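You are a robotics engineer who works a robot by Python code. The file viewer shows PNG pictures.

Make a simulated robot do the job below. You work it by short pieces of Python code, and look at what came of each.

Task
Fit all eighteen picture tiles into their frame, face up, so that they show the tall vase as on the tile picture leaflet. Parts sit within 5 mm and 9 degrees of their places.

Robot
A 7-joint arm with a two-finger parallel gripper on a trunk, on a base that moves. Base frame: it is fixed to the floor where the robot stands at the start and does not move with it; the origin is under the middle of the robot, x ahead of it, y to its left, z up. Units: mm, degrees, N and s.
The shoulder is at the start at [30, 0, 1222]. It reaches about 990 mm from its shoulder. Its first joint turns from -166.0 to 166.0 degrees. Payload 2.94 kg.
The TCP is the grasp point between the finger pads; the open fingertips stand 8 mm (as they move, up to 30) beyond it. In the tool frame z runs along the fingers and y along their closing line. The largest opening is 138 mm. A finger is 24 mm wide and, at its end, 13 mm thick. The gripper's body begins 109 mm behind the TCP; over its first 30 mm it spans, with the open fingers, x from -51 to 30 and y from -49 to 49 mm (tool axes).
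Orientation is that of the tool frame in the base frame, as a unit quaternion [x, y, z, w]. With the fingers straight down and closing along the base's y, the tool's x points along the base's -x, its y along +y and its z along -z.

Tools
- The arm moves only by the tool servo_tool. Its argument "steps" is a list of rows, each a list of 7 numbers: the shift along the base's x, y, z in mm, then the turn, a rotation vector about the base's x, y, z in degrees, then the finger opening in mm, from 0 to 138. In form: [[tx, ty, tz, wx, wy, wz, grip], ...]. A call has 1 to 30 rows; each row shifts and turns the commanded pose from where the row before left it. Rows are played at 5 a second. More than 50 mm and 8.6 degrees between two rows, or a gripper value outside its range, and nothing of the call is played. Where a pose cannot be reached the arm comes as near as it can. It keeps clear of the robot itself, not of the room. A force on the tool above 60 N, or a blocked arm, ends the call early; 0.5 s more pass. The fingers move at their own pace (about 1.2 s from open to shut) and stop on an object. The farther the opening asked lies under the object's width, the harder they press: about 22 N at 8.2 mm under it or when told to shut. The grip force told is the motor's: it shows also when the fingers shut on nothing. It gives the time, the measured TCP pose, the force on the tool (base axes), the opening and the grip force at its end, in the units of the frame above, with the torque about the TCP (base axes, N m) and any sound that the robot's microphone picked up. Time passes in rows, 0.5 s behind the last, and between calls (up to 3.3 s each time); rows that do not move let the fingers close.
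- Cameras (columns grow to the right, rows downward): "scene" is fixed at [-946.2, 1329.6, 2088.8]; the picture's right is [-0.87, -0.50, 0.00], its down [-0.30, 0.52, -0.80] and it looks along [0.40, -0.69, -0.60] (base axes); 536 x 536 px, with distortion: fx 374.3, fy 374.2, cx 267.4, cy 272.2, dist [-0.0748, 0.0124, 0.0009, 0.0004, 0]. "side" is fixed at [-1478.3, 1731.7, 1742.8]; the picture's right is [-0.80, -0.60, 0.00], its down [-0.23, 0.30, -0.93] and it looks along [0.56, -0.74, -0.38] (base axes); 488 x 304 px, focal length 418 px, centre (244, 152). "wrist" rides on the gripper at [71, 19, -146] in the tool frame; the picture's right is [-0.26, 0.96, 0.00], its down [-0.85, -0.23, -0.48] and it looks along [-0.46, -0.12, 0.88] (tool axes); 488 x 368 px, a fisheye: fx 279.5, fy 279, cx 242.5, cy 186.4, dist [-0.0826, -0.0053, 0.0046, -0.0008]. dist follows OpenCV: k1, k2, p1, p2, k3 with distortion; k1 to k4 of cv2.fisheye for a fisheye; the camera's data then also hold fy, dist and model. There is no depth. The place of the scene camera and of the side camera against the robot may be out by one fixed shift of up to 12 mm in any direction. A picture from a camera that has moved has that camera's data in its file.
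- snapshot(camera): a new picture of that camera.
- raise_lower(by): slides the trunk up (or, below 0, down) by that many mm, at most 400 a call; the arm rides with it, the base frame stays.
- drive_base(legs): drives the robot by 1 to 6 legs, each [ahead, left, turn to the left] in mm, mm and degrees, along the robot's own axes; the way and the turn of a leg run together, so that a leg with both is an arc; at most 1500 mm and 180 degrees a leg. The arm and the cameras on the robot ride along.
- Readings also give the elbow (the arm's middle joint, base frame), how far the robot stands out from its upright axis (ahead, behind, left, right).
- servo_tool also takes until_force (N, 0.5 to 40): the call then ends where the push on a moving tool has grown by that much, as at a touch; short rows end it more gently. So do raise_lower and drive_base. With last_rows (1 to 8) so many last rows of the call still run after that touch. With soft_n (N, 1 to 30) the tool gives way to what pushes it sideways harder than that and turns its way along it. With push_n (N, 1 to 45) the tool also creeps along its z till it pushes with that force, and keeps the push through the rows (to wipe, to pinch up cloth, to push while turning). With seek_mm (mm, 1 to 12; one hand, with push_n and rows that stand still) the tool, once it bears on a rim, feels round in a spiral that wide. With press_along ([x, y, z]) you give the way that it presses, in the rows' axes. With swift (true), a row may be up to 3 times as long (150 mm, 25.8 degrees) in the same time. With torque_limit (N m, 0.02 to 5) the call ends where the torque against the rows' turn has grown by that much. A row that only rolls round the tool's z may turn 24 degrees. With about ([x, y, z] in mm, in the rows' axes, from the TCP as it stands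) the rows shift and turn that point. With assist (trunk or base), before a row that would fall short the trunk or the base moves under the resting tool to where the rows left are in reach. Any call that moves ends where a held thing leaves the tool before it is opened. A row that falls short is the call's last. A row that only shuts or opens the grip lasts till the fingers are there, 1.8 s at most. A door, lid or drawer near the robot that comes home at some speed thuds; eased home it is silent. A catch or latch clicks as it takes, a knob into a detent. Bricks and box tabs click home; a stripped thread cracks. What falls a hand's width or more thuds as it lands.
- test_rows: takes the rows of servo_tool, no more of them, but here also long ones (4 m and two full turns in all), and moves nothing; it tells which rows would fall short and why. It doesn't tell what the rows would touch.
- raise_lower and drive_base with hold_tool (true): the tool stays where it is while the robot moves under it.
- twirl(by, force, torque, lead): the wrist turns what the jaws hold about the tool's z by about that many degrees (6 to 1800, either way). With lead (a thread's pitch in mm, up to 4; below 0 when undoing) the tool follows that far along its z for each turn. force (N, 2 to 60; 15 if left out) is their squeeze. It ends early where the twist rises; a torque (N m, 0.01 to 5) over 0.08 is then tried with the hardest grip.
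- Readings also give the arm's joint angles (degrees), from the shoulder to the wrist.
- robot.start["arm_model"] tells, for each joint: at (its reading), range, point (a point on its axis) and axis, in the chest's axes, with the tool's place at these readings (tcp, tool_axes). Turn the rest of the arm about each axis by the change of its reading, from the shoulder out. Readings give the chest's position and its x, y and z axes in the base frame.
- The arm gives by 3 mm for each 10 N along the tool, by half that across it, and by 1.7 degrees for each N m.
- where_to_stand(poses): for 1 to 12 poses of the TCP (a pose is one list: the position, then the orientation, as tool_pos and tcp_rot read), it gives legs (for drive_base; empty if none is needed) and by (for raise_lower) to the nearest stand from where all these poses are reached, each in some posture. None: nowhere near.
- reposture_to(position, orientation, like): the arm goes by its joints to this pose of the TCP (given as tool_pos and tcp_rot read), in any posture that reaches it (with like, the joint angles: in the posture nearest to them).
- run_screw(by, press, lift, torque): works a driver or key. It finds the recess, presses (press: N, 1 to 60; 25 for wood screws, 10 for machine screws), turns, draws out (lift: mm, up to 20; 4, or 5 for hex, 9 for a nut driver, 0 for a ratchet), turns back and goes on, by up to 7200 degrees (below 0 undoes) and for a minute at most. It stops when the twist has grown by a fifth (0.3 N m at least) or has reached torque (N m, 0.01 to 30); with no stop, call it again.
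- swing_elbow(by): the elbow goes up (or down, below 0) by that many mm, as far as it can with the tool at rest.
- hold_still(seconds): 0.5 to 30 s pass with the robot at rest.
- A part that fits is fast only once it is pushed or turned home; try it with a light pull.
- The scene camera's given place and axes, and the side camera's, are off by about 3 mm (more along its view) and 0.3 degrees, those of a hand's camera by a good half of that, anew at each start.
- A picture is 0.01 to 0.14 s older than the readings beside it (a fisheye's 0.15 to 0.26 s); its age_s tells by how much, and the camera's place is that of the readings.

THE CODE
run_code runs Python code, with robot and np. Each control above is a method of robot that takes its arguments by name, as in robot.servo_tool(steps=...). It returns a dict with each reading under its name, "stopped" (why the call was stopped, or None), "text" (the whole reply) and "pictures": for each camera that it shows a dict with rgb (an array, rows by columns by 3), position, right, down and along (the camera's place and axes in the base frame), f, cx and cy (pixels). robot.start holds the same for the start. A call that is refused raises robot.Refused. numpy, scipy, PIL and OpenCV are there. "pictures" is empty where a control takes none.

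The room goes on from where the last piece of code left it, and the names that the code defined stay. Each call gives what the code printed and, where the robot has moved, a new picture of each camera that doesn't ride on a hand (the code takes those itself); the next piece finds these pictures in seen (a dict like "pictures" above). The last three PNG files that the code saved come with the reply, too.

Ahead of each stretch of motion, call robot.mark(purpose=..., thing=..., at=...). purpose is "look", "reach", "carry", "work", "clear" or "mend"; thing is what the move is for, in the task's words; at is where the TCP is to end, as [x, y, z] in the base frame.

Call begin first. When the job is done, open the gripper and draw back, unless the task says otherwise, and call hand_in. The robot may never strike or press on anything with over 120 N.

Request:
begin()

```text
The code runs in /workdir/runs/start0.
clock: 0.0
tool_pos: [332.1, -117.6, 1112.0]
tcp_rot: [0.0, 1.0, 0.0, 0.0]
ft_force: [0.5, 0.6, -0.1]
ft_torque: [0.02, 0.02, 0.04]
width: 138.3
grip_force: 0.1
joint angles: [7.6, 0.0, -13.8, 130.0, 0.0, 50.0, -21.3]
elbow: [65.0, -10.7, 1582.1]
trunk travel left (down, up): [-442.0, 12.0]
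robot x, y, heading: [0.9, 0.1, 0.1]
stands out: [383.0, 283.0, 283.0, 283.0]
chest position: [0.3, -0.1, 1222.2]
chest axes: [[1.0, 0.0, 0.0], [0.0, 1.0, 0.0], [0.0, 0.0, 1.0]]
at 0 s; pictures: scene, side
```

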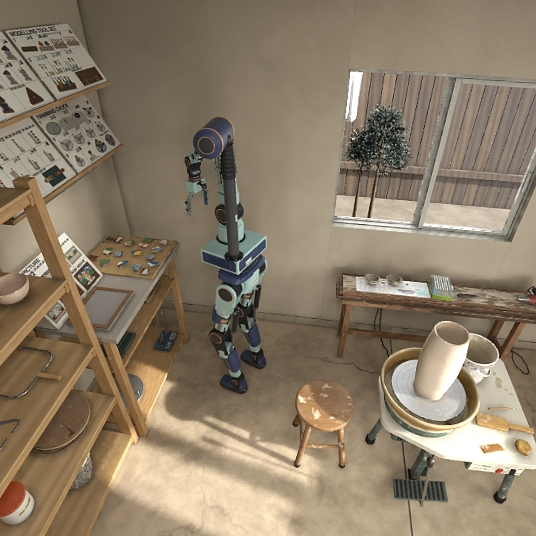

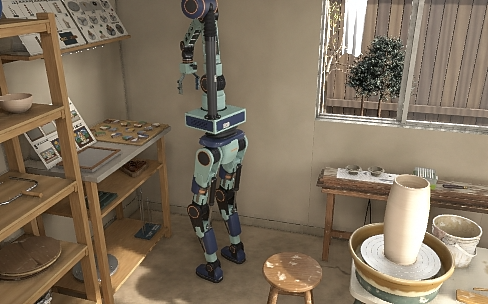

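```python
import cv2, numpy as np
from PIL import Image
print(robot.start.keys())
print(robot.start['arm_model'])
r=robot.snapshot(camera='wrist')
print(r['text'])
p=r['pictures']['wrist']
print({k:v for k,v in p.items() if k!='rgb'})
Image.fromarray(p['rgb']).resize((976,736),Image.LANCZOS).save('w0.png')
s=robot.start['pictures']['scene']
print({k:v for k,v in s.items() if k!='rgb'})
Image.fromarray(s['rgb']).crop((0,200,200,380)).resize((1000,900),Image.LANCZOS).save('s0.png')
s2=robot.start['pictures']['side']
print({k:v for k,v in s2.items() if k!='rgb'})
Image.fromarray(s2['rgb']).crop((0,80,200,220)).resize((1000,700),Image.LANCZOS).save('s1.png')
```

```text
dict_keys(['stopped', 'text', 'clock', 'tool_pos', 'tcp_rot', 'ft_force', 'ft_torque', 'width', 'grip_force', 'joint angles', 'elbow', 'trunk travel left (down, up)', 'robot x, y, heading', 'stands out', 'chest position', 'chest axes', 'pictures', 'arm_model'])
{'at': [7.56, 0.0, -13.77, 129.98, -0.02, 50.01, -21.31], 'range': [[-164.0, 164.0], [-84.0, 118.0], [-147.0, 147.0], [2.0, 147.0], [-164.0, 164.0], [-115.0, 115.0], [-172.0, 172.0]], 'point': [[30.0, 0.0, -140.0], [30.0, 0.0, 0.0], [30.0, 0.0, 108.0], [61.9, -12.4, 360.0], [162.3, -51.7, 314.2], [332.2, -118.0, 161.3], [332.2, -118.0, 91.3]], 'axis': [[0.0, 0.0, -1.0], [0.1315, 0.9913, 0.0], [0.0, 0.0, 1.0], [0.3638, 0.9315, 0.0], [0.7138, -0.2787, -0.6425], [0.3636, 0.9316, -0.0003], [0.0, -0.0003, -1.0]], 'slides': [False, False, False, False, False, False, False], 'tcp': [332.2, -118.1, -110.7], 'tool_axes': [[-1.0, 0.0001, 0.0], [0.0001, 1.0, -0.0003], [0.0, -0.0003, -1.0]]}
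taken
{'position': array([ 261.7,  -97.1, 1257.1]), 'right': array([ 0.2612,  0.9652, -0.0015]), 'down': array([ 0.8488, -0.2289,  0.4764]), 'along': array([ 0.4596, -0.1258, -0.8792]), 'f': 279.5, 'cx': 242.5, 'cy': 186.4, 'fy': 279.0, 'dist': array([-0.0826, -0.0053,  0.0046, -0.0008]), 'model': 'fisheye', 'age_s': 0.209}
{'position': array([-946.2, 1329.6, 2088.8]), 'right': array([-0.8664, -0.4994,  0.    ]), 'down': array([-0.3007,  0.5217, -0.7984]), 'along': array([ 0.3987, -0.6917, -0.6021]), 'f': 374.3, 'cx': 267.4, 'cy': 272.2, 'fy': 374.2, 'dist': array([-0.0748,  0.0124,  0.0009,  0.0004,  0.    ]), 'model': 'radial', 'age_s': 0.06}
{'position': array([-1478.3,  1731.7,  1742.8]), 'right': array([-0.797, -0.604,  0.   ]), 'down': array([-0.2278,  0.3005, -0.9262]), 'along': array([ 0.5594, -0.7382, -0.3771]), 'f': 417.6, 'cx': 244.0, 'cy': 152.0, 'age_s': 0.126}
at 0 s; pictures: w0.png, s0.png, s1.png
```

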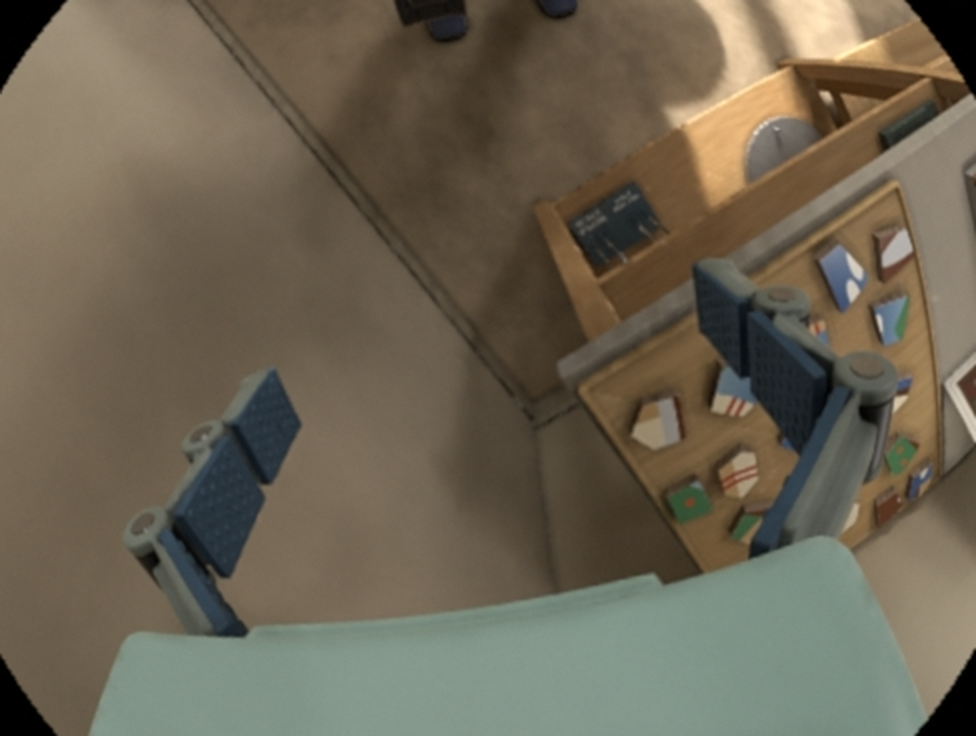

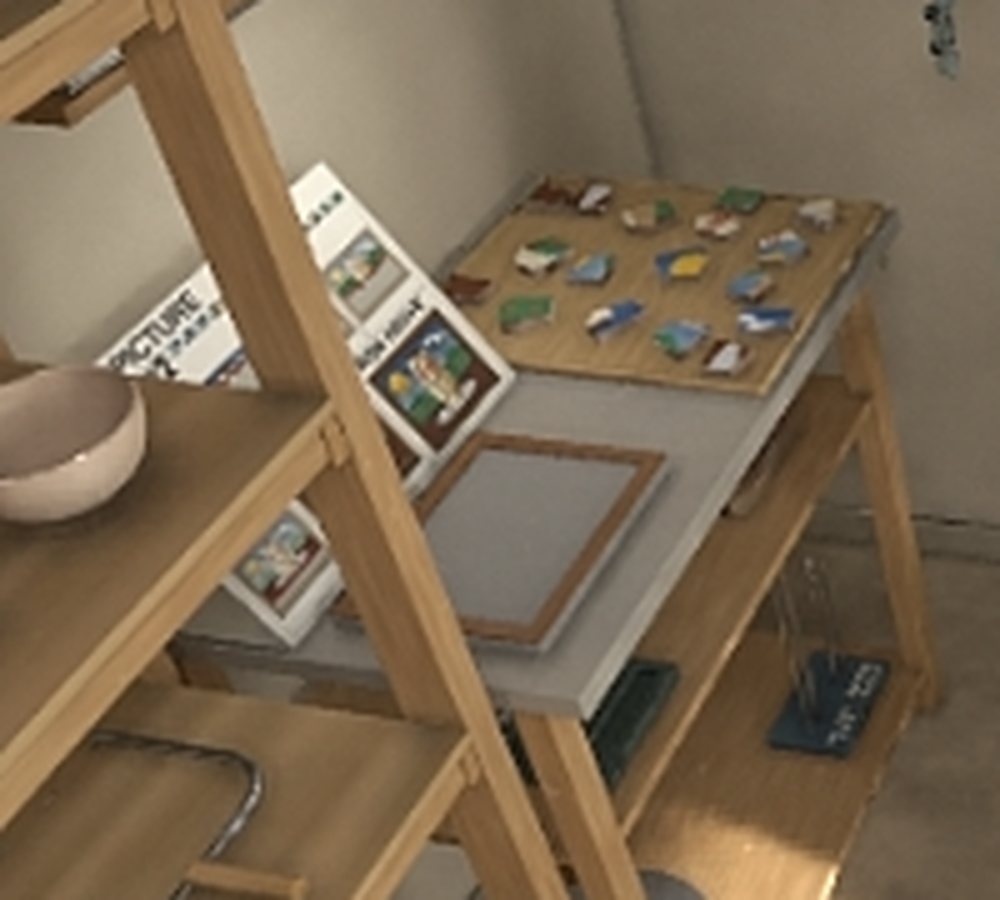

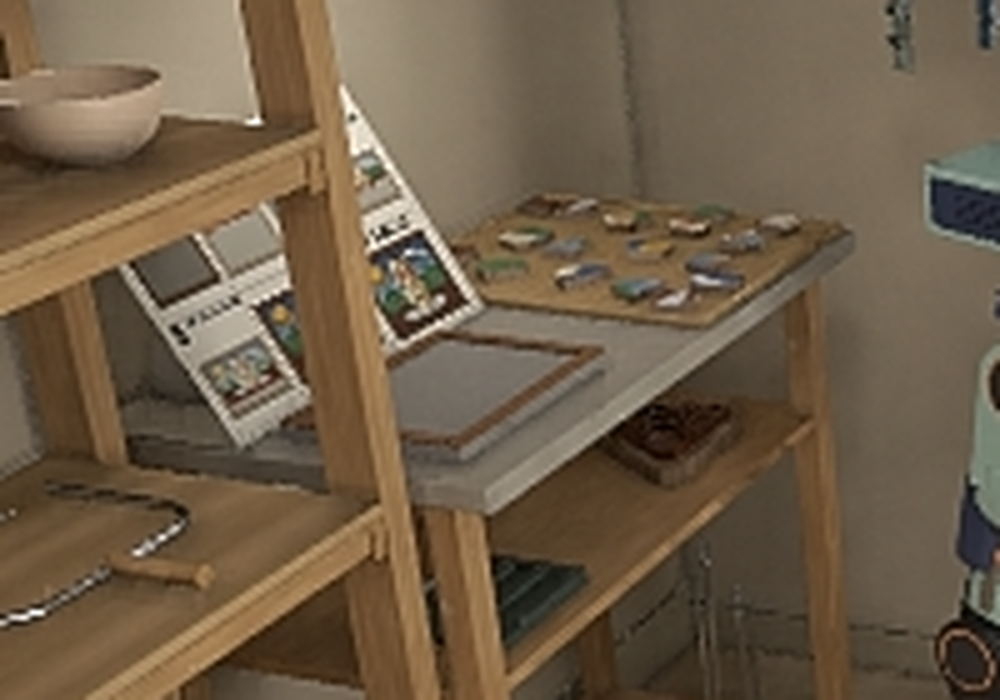

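```python
import pickle, json
from scipy.spatial.transform import Rotation as Rot
def camR(c): return np.stack([c['right'],c['down'],c['along']],0)
def proj(c,P):
    P=np.atleast_2d(np.asarray(P,float))
    X=(P-c['position'])@camR(c).T
    m=c.get('model'); fy=c.get('fy',c['f'])
    if m=='fisheye':
        r=np.hypot(X[:,0],X[:,1]); th=np.arctan2(r,X[:,2]); k=c['dist']
        td=th*(1+k[0]*th**2+k[1]*th**4+k[2]*th**6+k[3]*th**8)
        s=td/np.maximum(r,1e-9); x=X[:,0]*s; y=X[:,1]*s
    else:
        x=X[:,0]/X[:,2]; y=X[:,1]/X[:,2]
        if m=='radial':
            k1,k2,p1,p2,k3=c['dist']; r2=x*x+y*y; d=1+k1*r2+k2*r2**2+k3*r2**3
            x,y=x*d+2*p1*x*y+p2*(r2+2*x*x), y*d+p1*(r2+2*y*y)+2*p2*x*y
    return np.stack([c['f']*x+c['cx'],fy*y+c['cy']],1)
def ray(c,uv):
    uv=np.atleast_2d(np.asarray(uv,float)); fy=c.get('fy',c['f'])
    x=(uv[:,0]-c['cx'])/c['f']; y=(uv[:,1]-c['cy'])/fy
    m=c.get('model')
    if m=='fisheye':
        td=np.hypot(x,y); th=td.copy(); k=c['dist']
        for _ in range(20):
            th=td/(1+k[0]*th**2+k[1]*th**4+k[2]*th**6+k[3]*th**8)
        s=np.sin(th)/np.maximum(td,1e-9); d=np.stack([x*s,y*s,np.cos(th)],1)
    else:
        if m=='radial':
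            q=cv2.undistortPoints(np.stack([x,y],1)[:,None,:],np.eye(3),np.array(c['dist']))[:,0]
            x,y=q[:,0],q[:,1]
        d=np.stack([x,y,np.ones_like(x)],1); d/=np.linalg.norm(d,axis=1)[:,None]
    return d@camR(c)
def onz(c,uv,z):
    d=ray(c,uv); t=(z-c['position'][2])/d[:,2]
    return c['position']+d*t[:,None]
def tri(obs):
    A=np.zeros((3,3));b=np.zeros(3)
    for c,uv in obs:
        d=ray(c,uv)[0]; M=np.eye(3)-np.outer(d,d); A+=M; b+=M@c['position']
    P=np.linalg.solve(A,b)
    return P,[np.round(proj(c,P)[0]-uv,1) for c,uv in obs]
np.set_printoptions(precision=1,suppress=True,linewidth=150)
W0=p; SC=s; SD=s2
def sc(u,v): return np.array([u/5-0.5,200+v/5-0.5])
def sd(u,v): return np.array([u/5-0.5,80+v/5-0.5])
def w2(u,v): return np.array([u/2-0.5,v/2-0.5])
print('board near-left',tri([(SC,sc(765,392)),(SD,sd(708,324)),(W0,w2(897,182))]))
print('board near-right',tri([(SC,sc(888,206)),(SD,sd(848,226)),(W0,w2(580,385))]))
print('bench corner',tri([(SC,sc(900,208)),(SD,sd(855,230)),(W0,w2(559,360))]))
print('bench corner left',tri([(SC,sc(583,695)),(SD,sd(487,490))]))
print('frame nr',tri([(SC,sc(667,455)),(SD,sd(605,349))]))
print('frame nl',tri([(SC,sc(540,642)),(SD,sd(460,446))]))
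print('frame fr',tri([(SC,sc(478,432)),(SD,sd(452,333))]))
print('leaflet top right',tri([(SC,sc(322,163)),(SD,sd(343,87))]))
print('leaflet bot right',tri([(SC,sc(517,375)),(SD,sd(485,308)),(W0,w2(946,378))]))
print('leaflet bot left',tri([(SC,sc(293,645)),(SD,sd(240,447))]))
print('board far right',tri([(SC,sc(543,176)),(SD,sd(535,194))]))
```

```text
board near-left (array([378.9, 271.2, 858.5]), [array([-0.1,  0.2]), array([1. , 0.4]), array([2. , 2.4])])
board near-right (array([507.1, -77.5, 862. ]), [array([-0.1,  0.4]), array([1.3, 0.2]), array([3.4, 3.8])])
bench corner (array([491.5, -84.5, 857.1]), [array([0.3, 0.8]), array([2.4, 0.3]), array([7.7, 7.9])])
bench corner left (array([223.9, 679.7, 847.1]), [array([-1.4,  0.4]), array([ 1.4, -0.1])])
frame nr (array([376. , 418.2, 877.4]), [array([-1. ,  0.2]), array([ 1. , -0.1])])
frame nl (array([283. , 667.4, 874. ]), [array([-1.2,  0.3]), array([ 1.1, -0.1])])
frame fr (array([591.1, 478. , 863.9]), [array([ 0.2, -0.1]), array([-0.2,  0. ])])
leaflet top right (array([ 787.1,  443.2, 1116.7]), [array([-1.3,  0.1]), array([1.1, 0.1])])
leaflet bot right (array([636.3, 391.9, 856. ]), [array([-0.1,  1.3]), array([1.5, 0.4]), array([1.8, 4. ])])
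leaflet bot left (array([507.2, 778.5, 851.2]), [array([-1.1,  0.2]), array([1., 0.])])
board far right (array([941.2,  97.9, 869.7]), [array([-1.5,  0.2]), array([ 1.4, -0.1])])
at 0 s; pictures: none, as the robot has not moved
```

```python
ang=np.radians(19.5); U=np.array([np.cos(ang),np.sin(ang),0]); V=np.array([-np.sin(ang),np.cos(ang),0])
def nl(P): P=np.asarray(P); return np.stack([P@U,P@V],-1)
pts=[(555,190),(595,195),(648,212),(718,220),(740,196),(818,209),(782,243),(683,261),(592,265),(540,254),(468,285),(527,309),(613,314),(680,335),(750,284),(766,316),(727,353)]
T0=np.array([onz(SC,sc(*q),875)[0] for q in pts])
print(np.c_[T0,nl(T0)])
def Rdown(yaw):  # yaw 0: start orientation
    return Rot.from_euler('z',yaw,degrees=True)*Rot.from_quat([0,1,0,0])
fr=[n*U+l*V+[0,0,870] for n,l in [(520,300),(520,510),(690,300),(690,510)]]
for sel in ([0,1,4,5,10,16],[2,4,5,11,16]):
    poses=[list(map(float,T0[i]))+list(map(float,Rdown(20).as_quat())) for i in sel]+[list(map(float,f))+list(map(float,Rdown(20).as_quat())) for f in fr]
    try:
        r=robot.where_to_stand(poses=poses); print(r['text'])
    except Exception as e: print(e)
Image.fromarray(SC['rgb']).crop((150,100,330,410)).resize((720,1240),Image.LANCZOS).save('s0.png')
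Image.fromarray(SD['rgb']).crop((130,0,290,304)).resize((640,1216),Image.LANCZOS).save('s1.png')
```

```text
[[ 886.6  112.1  875.   873.2 -190.3]
 [ 832.5   95.3  875.   816.6 -188.1]
 [ 743.8   90.4  875.   731.3 -163.1]
 [ 654.5   60.7  875.   637.2 -161.3]
 [ 670.7    6.9  875.   634.5 -217.4]
 [ 564.8  -18.6  875.   526.1 -206.1]
 [ 550.    59.6  875.   538.4 -127.4]
 [ 625.6  146.6  875.   638.6  -70.6]
 [ 714.3  206.6  875.   742.3  -43.7]
 [ 787.7  221.4  875.   816.4  -54.2]
 [ 810.8  308.9  875.   867.4   20.6]
 [ 710.5  307.2  875.   772.3   52.4]
 [ 615.7  264.3  875.   668.7   43.7]
 [ 518.6  255.1  875.   574.    67.3]
 [ 521.7  142.1  875.   539.2  -40.2]
 [ 460.2  179.9  875.   493.9   15.9]
 [ 448.2  253.2  875.   507.    89.1]]
legs: None
by: None
legs: [[75.0, 225.0, 0.0]]
by: 0.0
at 0 s; pictures: scene, side, s0.png, s1.png
```

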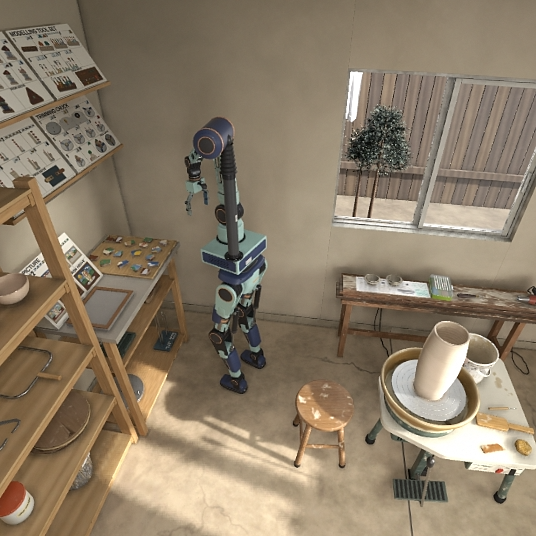

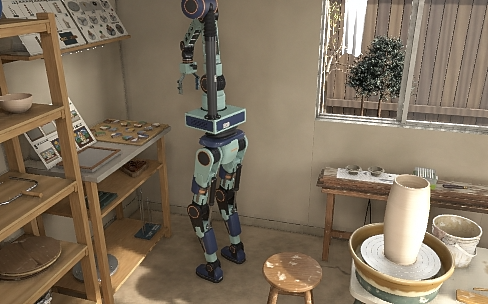

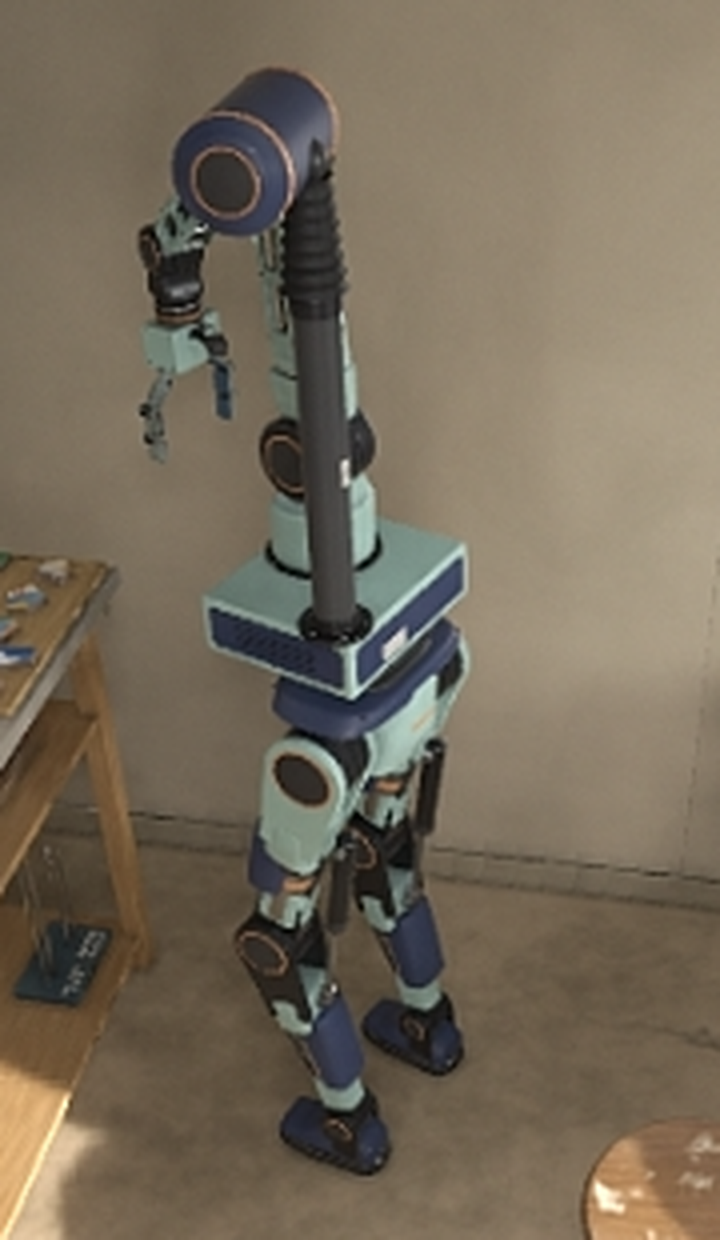

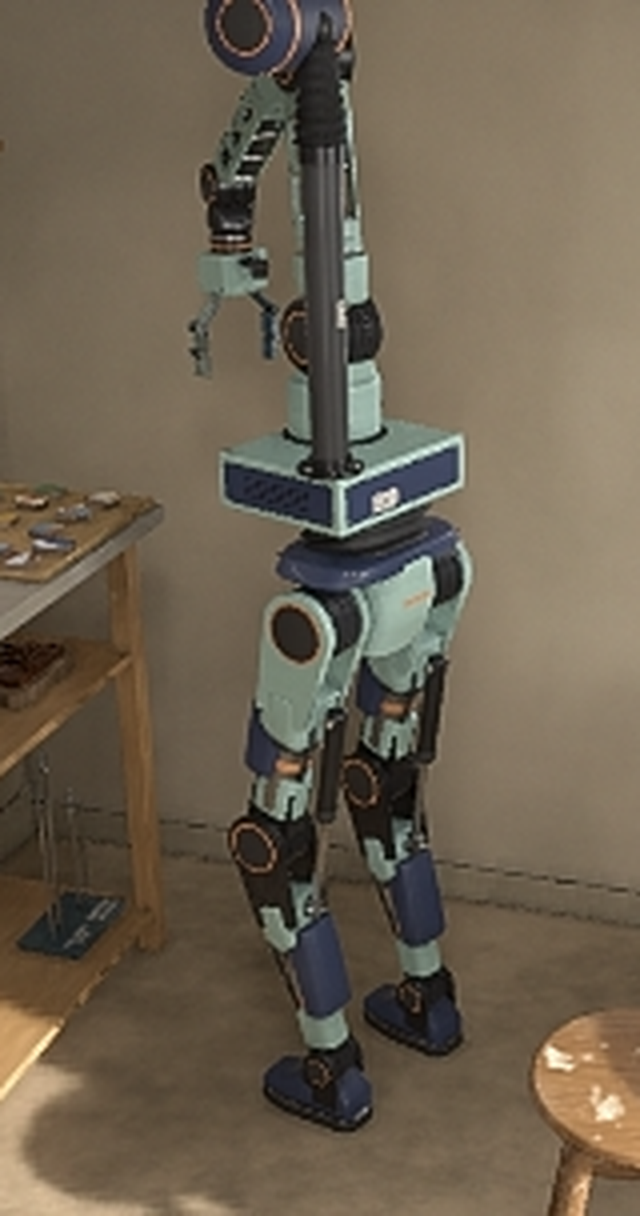

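```python
for q in [(190,0),(360,205),(535,420),(580,405)]:
    P=onz(W0,w2(*q),0)[0]; print(q,P,nl(P))
for q in [(183,343),(137,440),(330,327),(420,345)]:
    P=onz(SC,q,0)[0]; print(q,P,nl(P))
print('shelf', [ (t[0],nl(t[0]),t[1]) for t in [tri([(SC,(121,146)),(SD,(131,35))]), tri([(SC,sc(330,402)),(SD,sd(322,130))]), tri([(SC,sc(470,735)),(SD,sd(383,510))])]])
for i in [0,1,9,10]:
    for yaw in (20,):
        r=robot.where_to_stand(poses=[list(map(float,T0[i]))+list(map(float,Rdown(yaw).as_quat()))]); print(i,r['text'].replace('\n',' '))
for i in [0,1,9,10]:
    for lean in (0,10,20):
        Rr=Rot.from_rotvec(-V*np.radians(lean))*Rdown(20)
        poses=[list(map(float,T0[i]))+list(map(float,Rr.as_quat()))]+[list(map(float,f))+list(map(float,Rdown(20).as_quat())) for f in fr]
        r=robot.where_to_stand(poses=poses); print(i,lean,r['text'].replace('\n',' '))
```

```text
(190, 0) [-313.7 -717.6    0. ] [-535.2 -571.7]
(360, 205) [ 412.2 -442.6    0. ] [ 240.8 -554.8]
(535, 420) [1090.1 -186.5    0. ] [ 965.3 -539.7]
(580, 405) [1076.   -59.2    0. ] [ 994.5 -415. ]
(183, 343) [544.4   2.5   0. ] [ 514.  -179.3]
(137, 440) [283.  738.3   0. ] [513.2 601.5]
(330, 327) [-338.8 -699.6    0. ] [-553.  -546.4]
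(420, 345) [-998.3 -857.7    0. ] [-1227.3  -475.2]
shelf [(array([ 772.1,  -33.6, 1426.9]), array([ 716.6, -289.4]), [array([ 0.3, -0.2]), array([-0.3,  0.1])]), (array([ 269.9,  766.2, 1226. ]), array([510.2, 632.1]), [array([-0.8,  0.1]), array([0.7, 0.1])]), (array([281.1, 760.9, 839.6]), array([519. , 623.5]), [array([-1.1,  0.2]), array([ 1., -0.])])]
0 legs: None by: None
1 legs: [[225.0, -150.0, 0.0]] by: 0.0
9 legs: [[150.0, 75.0, 0.0]] by: 0.0
10 legs: [[150.0, 75.0, 0.0]] by: 0.0
0 0 legs: None by: None
0 10 legs: None by: None
0 20 legs: None by: None
1 0 legs: None by: None
1 10 legs: None by: None
1 20 legs: [[75.0, 225.0, 0.0]] by: 0.0
9 0 legs: None by: None
9 10 legs: [[75.0, 300.0, 0.0]] by: 0.0
9 20 legs: [[75.0, 300.0, 0.0]] by: 0.0
10 0 legs: None by: None
10 10 legs: [[75.0, 300.0, 0.0]] by: 0.0
10 20 legs: [[75.0, 300.0, 0.0]] by: 0.0
at 0 s; pictures: scene, side
```

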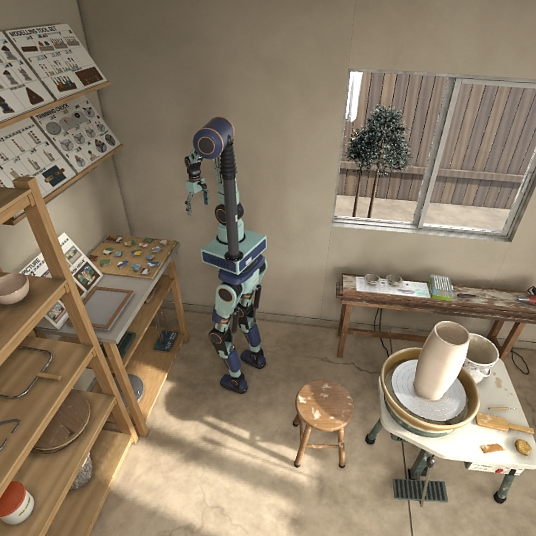

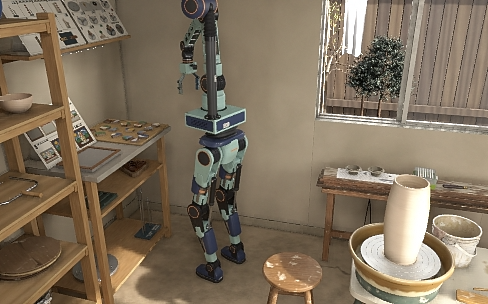

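```python
SHOTS=[]
def snap(name=None,scale=2):
    r=robot.snapshot(camera='wrist'); c=dict(r['pictures']['wrist'])
    c['tool_pos']=np.array(LAST['tool_pos'],float); c['tcp_rot']=np.array(LAST['tcp_rot'],float); c['width']=LAST['width']
    SHOTS.append(c)
    if name: Image.fromarray(c['rgb']).resize((488*scale,368*scale),Image.LANCZOS).save(name)
    return c
goal=152*U+70*V
d=Rot.from_euler('z',-9.7,degrees=True).apply(goal)/0.995
tcp_end=goal+Rot.from_euler('z',19.4,degrees=True).apply([332,-118,1112])
robot.mark(purpose='reach',thing='picture tiles',at=[float(x) for x in tcp_end])
r=robot.drive_base(legs=[[float(d[0]),float(d[1]),19.4]])
LAST=r
print(r['text'])
robot.hold_still(seconds=0.5) if False else None
W1=snap('w1.png',3)
print({k:v for k,v in W1.items() if k!='rgb'})
```

```text
clock: 1.8
tool_pos: [470.1, 110.8, 1110.4]
tcp_rot: [-0.164, 0.986, 0.0, -0.001]
ft_force: [-0.2, -0.2, -0.7]
ft_torque: [0.0, -0.02, 0.01]
width: 138.3
grip_force: 0.1
joint angles: [7.6, 0.0, -13.8, 130.0, 0.0, 50.0, -21.3]
elbow: [178.1, 125.0, 1582.0]
trunk travel left (down, up): [-442.0, 12.0]
robot x, y, heading: [119.3, 113.6, 18.8]
stands out: [383.0, 283.0, 283.0, 283.0]
chest position: [118.4, 114.8, 1222.1]
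chest axes: [[0.946, 0.3241, -0.0002], [-0.3241, 0.946, -0.0003], [0.0001, 0.0003, 1.0]]
{'position': array([ 397.6,  108.1, 1257.5]), 'right': array([-0.1,  1. , -0. ]), 'down': array([0.9, 0.1, 0.5]), 'along': array([ 0.5,  0. , -0.9]), 'f': 279.5, 'cx': 242.5, 'cy': 186.4, 'fy': 279.0, 'dist': array([-0.1, -0. ,  0. , -0. ]), 'model': 'fisheye', 'age_s': 0.198, 'tool_pos': array([ 470.1,  110.8, 1110.4]), 'tcp_rot': array([-0.2,  1. ,  0. , -0. ]), 'width': 138.3}
at 2 s; pictures: scene, side, w1.png
```

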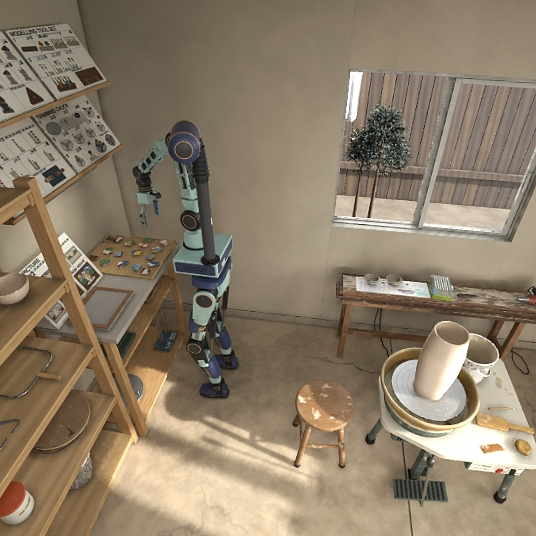

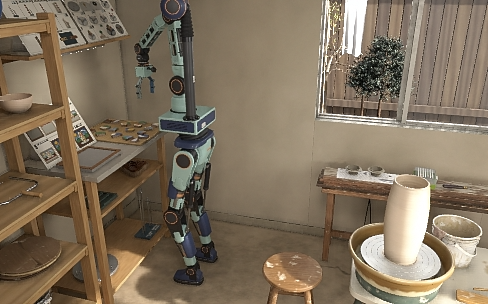

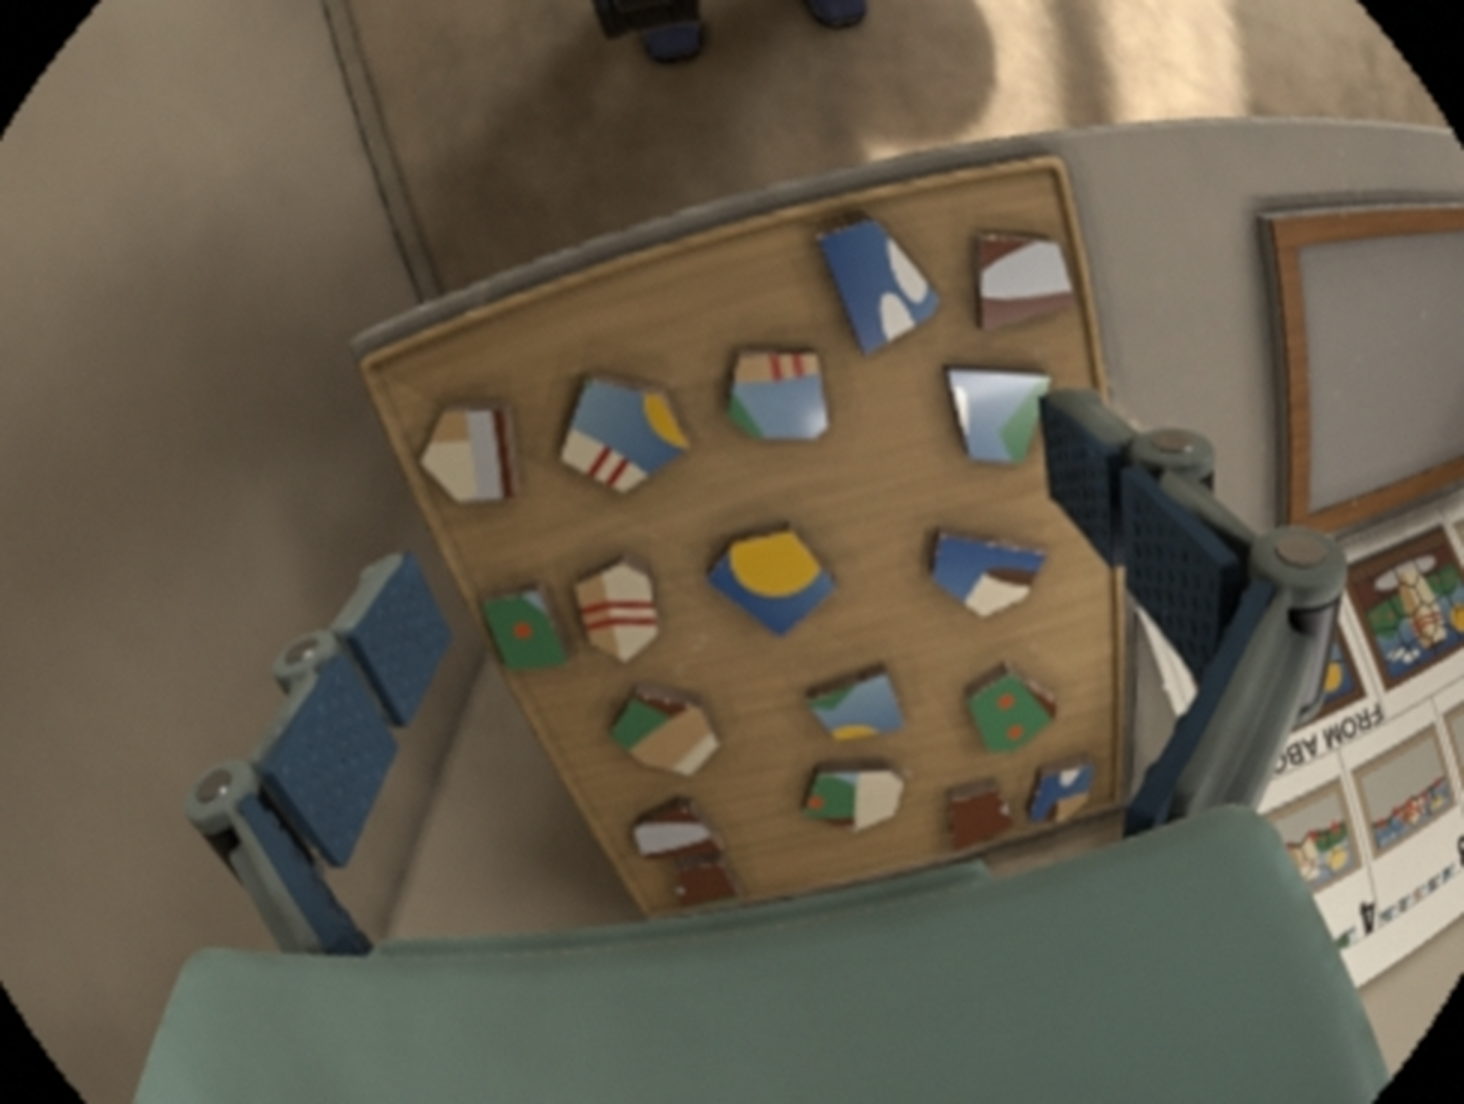

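```python
from scipy.spatial.transform import Slerp
from scipy.interpolate import CubicSpline, PchipInterpolator
np.set_printoptions(precision=2,suppress=True,linewidth=150)
Z=np.array([0,0,1.])
R0=Rot.from_quat([0,1,0,0]).as_matrix()
CAM_P=R0.T@(W0['position']-np.array(robot.start['tool_pos'])); CAM_R=camR(W0)@R0   # rows: cam axes in tool frame
print(CAM_P,CAM_R)
def cur():
    return np.array(LAST['tool_pos'],float), Rot.from_quat(LAST['tcp_rot'])
def rows_through(wps,start=None,vmax=45.,wmax=8.0,g0=None):
    # wps: list of (pos,Rot,grip); straight pieces, each cut into even rows
    p0,r0=start if start else cur(); g0=GRIP if g0 is None else g0
    rows=[]
    for w in wps:
        p1,r1,g1=w[:3]; v=w[3] if len(w)>3 else vmax
        p1=np.asarray(p1,float); dw=(r1*r0.inv()).as_rotvec(degrees=True)
        n=int(max(1,np.ceil(np.linalg.norm(p1-p0)/v),np.ceil(np.linalg.norm(dw)/wmax)))
        for i in range(n):
            rows.append([*map(float,(p1-p0)/n),*map(float,dw/n),float(g0+(g1-g0)*(i+1)/n)])
        p0,r0,g0=p1,r1,g1
    return rows
GRIP=138.
def play(rows,show=True,**kw):
    global LAST,GRIP
    r=robot.servo_tool(steps=rows,**kw); LAST=r; GRIP=rows[-1][6]
    if show: print('t',r['clock'],'pos',r['tool_pos'],'q',r['tcp_rot'],'F',r['ft_force'],'w',r['width'],'gf',r['grip_force'],'J',r['joint angles'],'stopped',r['stopped'])
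    return r
def tool_from_cam(cp,Rt): return np.asarray(cp,float)-Rt.apply(CAM_P)
def NL(n,l,z): return n*U+l*V+z*Z
Rt=Rdown(19.5+15); pt=tool_from_cam(NL(545,395,1150),Rt)
print(pt,nl(pt))
rows=rows_through([(pt,Rt,138)])
print(robot.test_rows(steps=rows)['text'])
robot.mark(purpose='look',thing='frame and tile picture leaflet',at=[float(x) for x in pt])
r=play(rows); print(r['text'])
W2=snap('w2.png',3)
```

```text
[  70.4   20.5 -145.1] [[-0.26  0.97  0.  ]
 [-0.85 -0.23 -0.48]
 [-0.46 -0.13  0.88]]
[ 451.52  577.25 1004.9 ] [618.31 393.42]
every row is in reach
t 4.4 pos [453.0, 577.4, 1006.0] q [-0.294, 0.956, -0.003, 0.0] F [-1.9, 0.4, 0.2] w 138.3 gf 0.1 J [-32.2, 40.2, 6.8, 90.0, -6.0, 50.4, 25.9] stopped None
clock: 4.4
tool_pos: [453.0, 577.4, 1006.0]
tcp_rot: [-0.294, 0.956, -0.003, 0.0]
ft_force: [-1.9, 0.4, 0.2]
ft_torque: [0.04, 0.02, -0.02]
width: 138.3
grip_force: 0.1
joint angles: [-32.2, 40.2, 6.8, 90.0, -6.0, 50.4, 25.9]
elbow: [305.5, 325.4, 1478.1]
joints allow a turn about the tool's z of: [190.0, -230.0]
trunk travel left (down, up): [-442.0, 12.0]
robot x, y, heading: [119.7, 114.1, 18.8]
stands out: [520.0, 283.0, 420.0, 283.0]
chest position: [118.6, 114.8, 1222.1]
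chest axes: [[0.9459, 0.3245, 0.0001], [-0.3245, 0.9459, 0.0002], [-0.0001, -0.0003, 1.0]]
at 4 s; pictures: scene, side, w2.png
```

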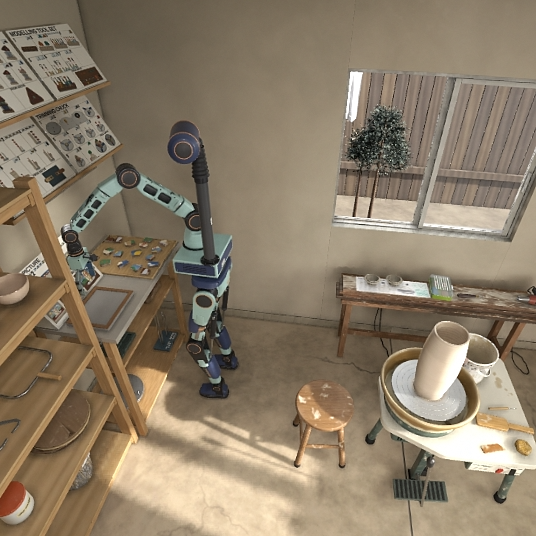

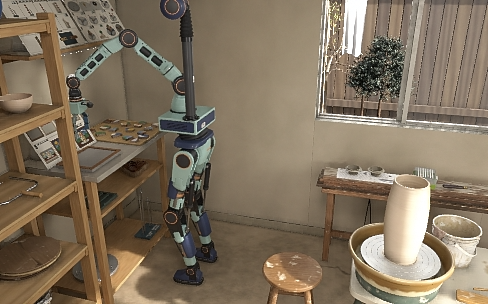

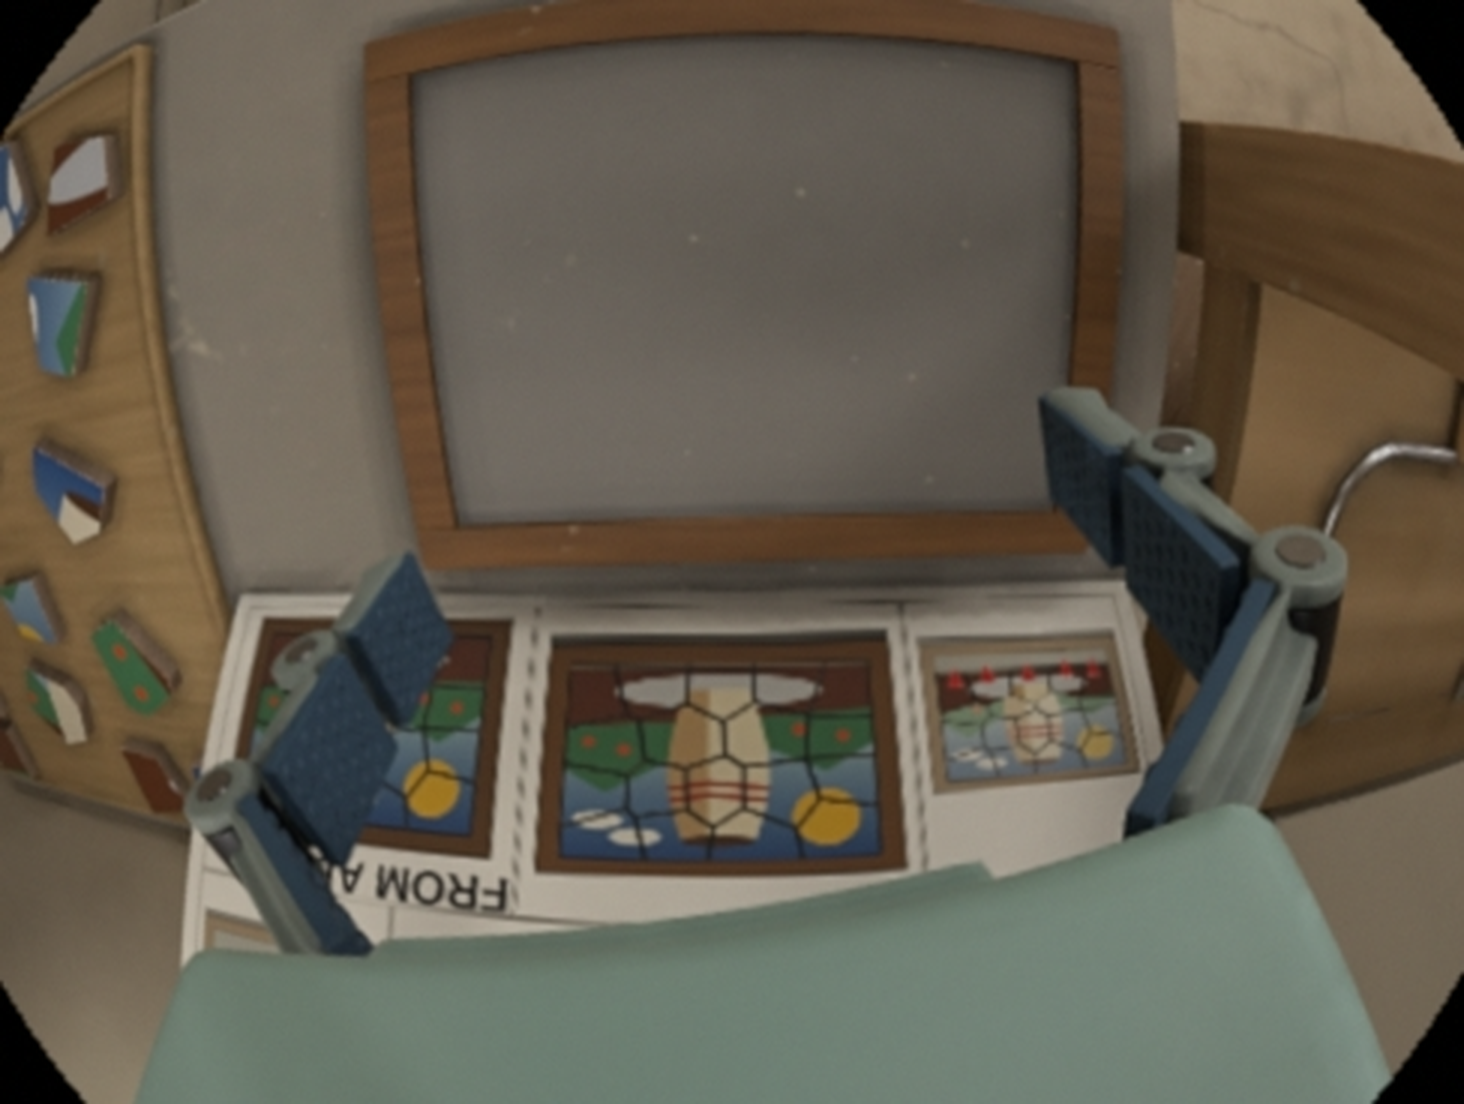

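```python
Rt=Rot.from_rotvec(-V*np.radians(36))*Rdown(19.5+15); pt=tool_from_cam(NL(575,365,1125),Rt)
print(pt,nl(pt))
rows=rows_through([(pt,Rt,138)])
print(robot.test_rows(steps=rows)['text'])
robot.mark(purpose='look',thing='tile picture leaflet',at=[float(x) for x in pt])
r=play(rows)
W3=snap()
Image.fromarray(W3['rgb']).rotate(180).resize((488*3,368*3),Image.LANCZOS).save('w3.png')
```

```text
[ 557.01  582.78 1050.7 ] [719.59 363.42]
every row is in reach
t 5.9 pos [556.1, 584.7, 1050.0] q [-0.285, 0.907, 0.017, 0.309] F [0.5, -0.4, 0.0] w 138.3 gf 0.1 J [-57.3, 34.5, -24.2, 106.1, -33.2, 15.2, 54.7] stopped None
at 6 s; pictures: scene, side, w3.png
```

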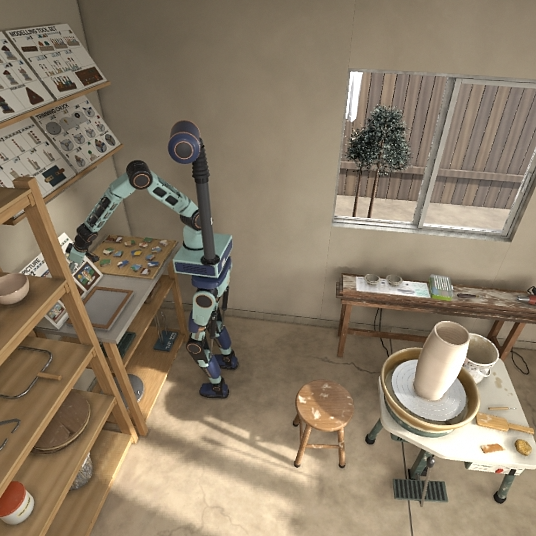

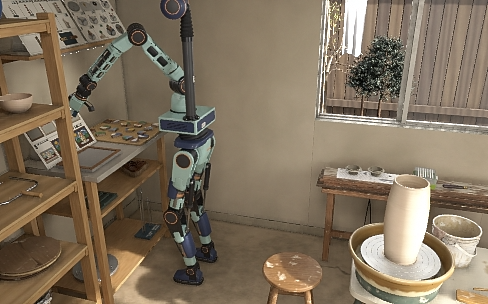

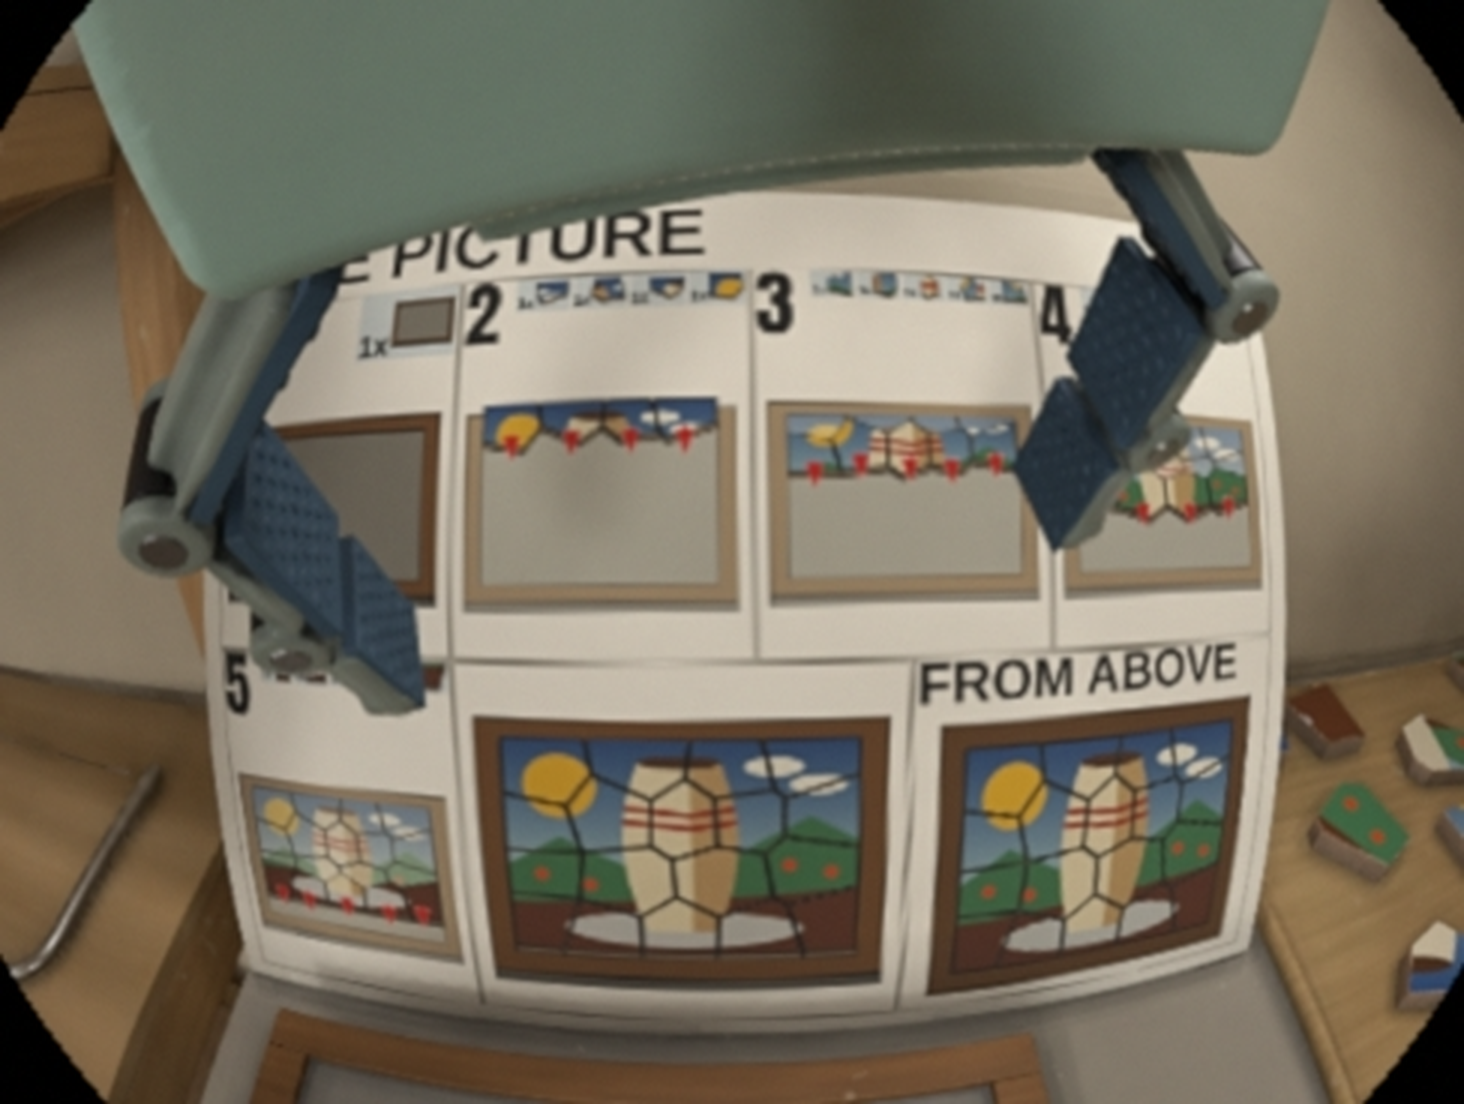

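```python
def snapavg(n=6):
    cs=[robot.snapshot(camera='wrist')['pictures']['wrist'] for i in range(n)]
    c=dict(cs[-1]); c['rgb']=np.mean([x['rgb'].astype(np.float32) for x in cs],0)
    c['tool_pos']=np.array(LAST['tool_pos'],float); c['tcp_rot']=np.array(LAST['tcp_rot'],float); c['width']=LAST['width']
    c['spread']=float(np.std([x['rgb'].astype(np.float32) for x in cs],0).mean())
    SHOTS.append(c); return c
W3b=snapavg(8); print(W3b['spread'],W3b['position'],W3['position'],np.abs(W3b['rgb']-W3['rgb']).mean())
def ortho(c,O,ex,ey,w,h,s):
    # picture of the plane; pixel (i,j) centre = O+ex*(j+.5)/s+ey*(i+.5)/s
    jj,ii=np.meshgrid(np.arange(int(w*s)),np.arange(int(h*s)))
    P=O+((jj.ravel()+.5)/s)[:,None]*ex+((ii.ravel()+.5)/s)[:,None]*ey
    uv=proj(c,P).astype(np.float32).reshape(ii.shape+(2,))
    return cv2.remap(c['rgb'].astype(np.float32),uv[...,0],uv[...,1],cv2.INTER_CUBIC,borderMode=cv2.BORDER_CONSTANT)
def save(img,name): Image.fromarray(np.clip(img,0,255).astype(np.uint8)).save(name)
def w3(u,v): return np.array([u/3-0.5,v/3-0.5])
def w3r(u,v): return np.array([487-(u/3-0.5),367-(v/3-0.5)])
for nm,obs in dict(picTL=[(W2,w3(906,869)),(W3,w3r(473,716))],picTR=[(W2,w3(535,873)),(W3,w3r(891,716))],picBL=[(W2,w3(890,640)),(W3,w3r(496,972))],picBR=[(W2,w3(551,643)),(W3,w3r(880,973))],
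   frFR_out=[(W2,w3(423,568)),(W3,w3r(1033,1036))],frFR_in=[(W2,w3(456,526)),(W3,w3r(996,1082))],frNR_out=[(W2,w3(365,46)),(W1,w3(1263,217))],frNR_in=[(W2,w3(408,73)),(W1,w3(1297,248))],frFR_in2=[(W2,w3(456,526)),(W1,w3(1307,515))],
   leafBR=[(W2,w3(240,594)),(W3,w3r(1253,950))],sun=[(W2,w3(826,816)),(W3,w3r(559,786))],
   boardNL=[(W2,w3(147,44)),(W1,w3(1058,156)),(W0,w2(897,182))]).items():
    P,e=tri(obs); print(nm,P,nl(P),e)
```

```text
5.214920997619629 [ 418.8  535.3 1125.5] [ 418.8  535.3 1125.5] 1.2683039
picTL [588.28 693.11 956.71] [785.9  456.98] [array([-1. ,  2.7]), array([ 1.1, -2.9])]
picTR [648.26 564.02 948.01] [799.35 315.27] [array([-1.4,  2.3]), array([ 1.5, -2.9])]
picBL [555.7  688.64 848.58] [753.7  463.64] [array([-0.2,  1.3]), array([ 0.2, -1.3])]
picBR [621.42 546.92 831.12] [768.35 308.12] [array([-0.1,  2.1]), array([-0. , -2.2])]
frFR_out [638.55 464.83 773.43] [757.09 225.02] [array([0.2, 0.6]), array([-0.3, -0.5])]
frFR_in [616.73 475.92 756.77] [740.22 242.75] [array([0.3, 0.8]), array([-0.4, -0.7])]
frNR_out [372.55 407.39 859.26] [487.18 259.67] [array([ 0.1, -0.5]), array([-0. ,  0.3])]
frNR_in [382.54 433.01 866.01] [505.14 280.48] [array([-0.1,  0.4]), array([ 0. , -0.2])]
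frFR_in2 [551.22 497.   864.46] [685.5  284.49] [array([ 0.1, -0.8]), array([0. , 0.5])]
leafBR [916.36 192.11 517.24] [ 927.92 -124.79] [array([-1.1, -0.1]), array([ 1.1, -0.3])]
sun [592.66 664.81 931.55] [780.59 428.84] [array([-0.8,  2.5]), array([ 0.8, -2.7])]
boardNL [374.36 272.44 851.07] [443.83 131.85] [array([-0.3,  0.2]), array([-0.1,  0.9]), array([-0. , -0.8])]
at 6 s; pictures: none, as the robot has not moved
```

```python
O=NL(730,570,853); up=np.array(0.494*U/np.hypot(0.494,0)*1+0*V)  # placeholder
sl=(0.522*U+0.853*Z)
img=ortho(W3b,NL(730,500,853)+sl*150,-V,-sl,350,150,4)
save(img*1.3,'leaf.png')
img=ortho(W2,NL(740,570,866),-V,-U,340,280,3.5); save(img*1.4,'frame.png')
img=ortho(W1,NL(940,160,868),-V,-U,420,510,2.5); save(img*1.2,'board.png')
```

```text
at 6 s; pictures: leaf.png, frame.png, board.png
```

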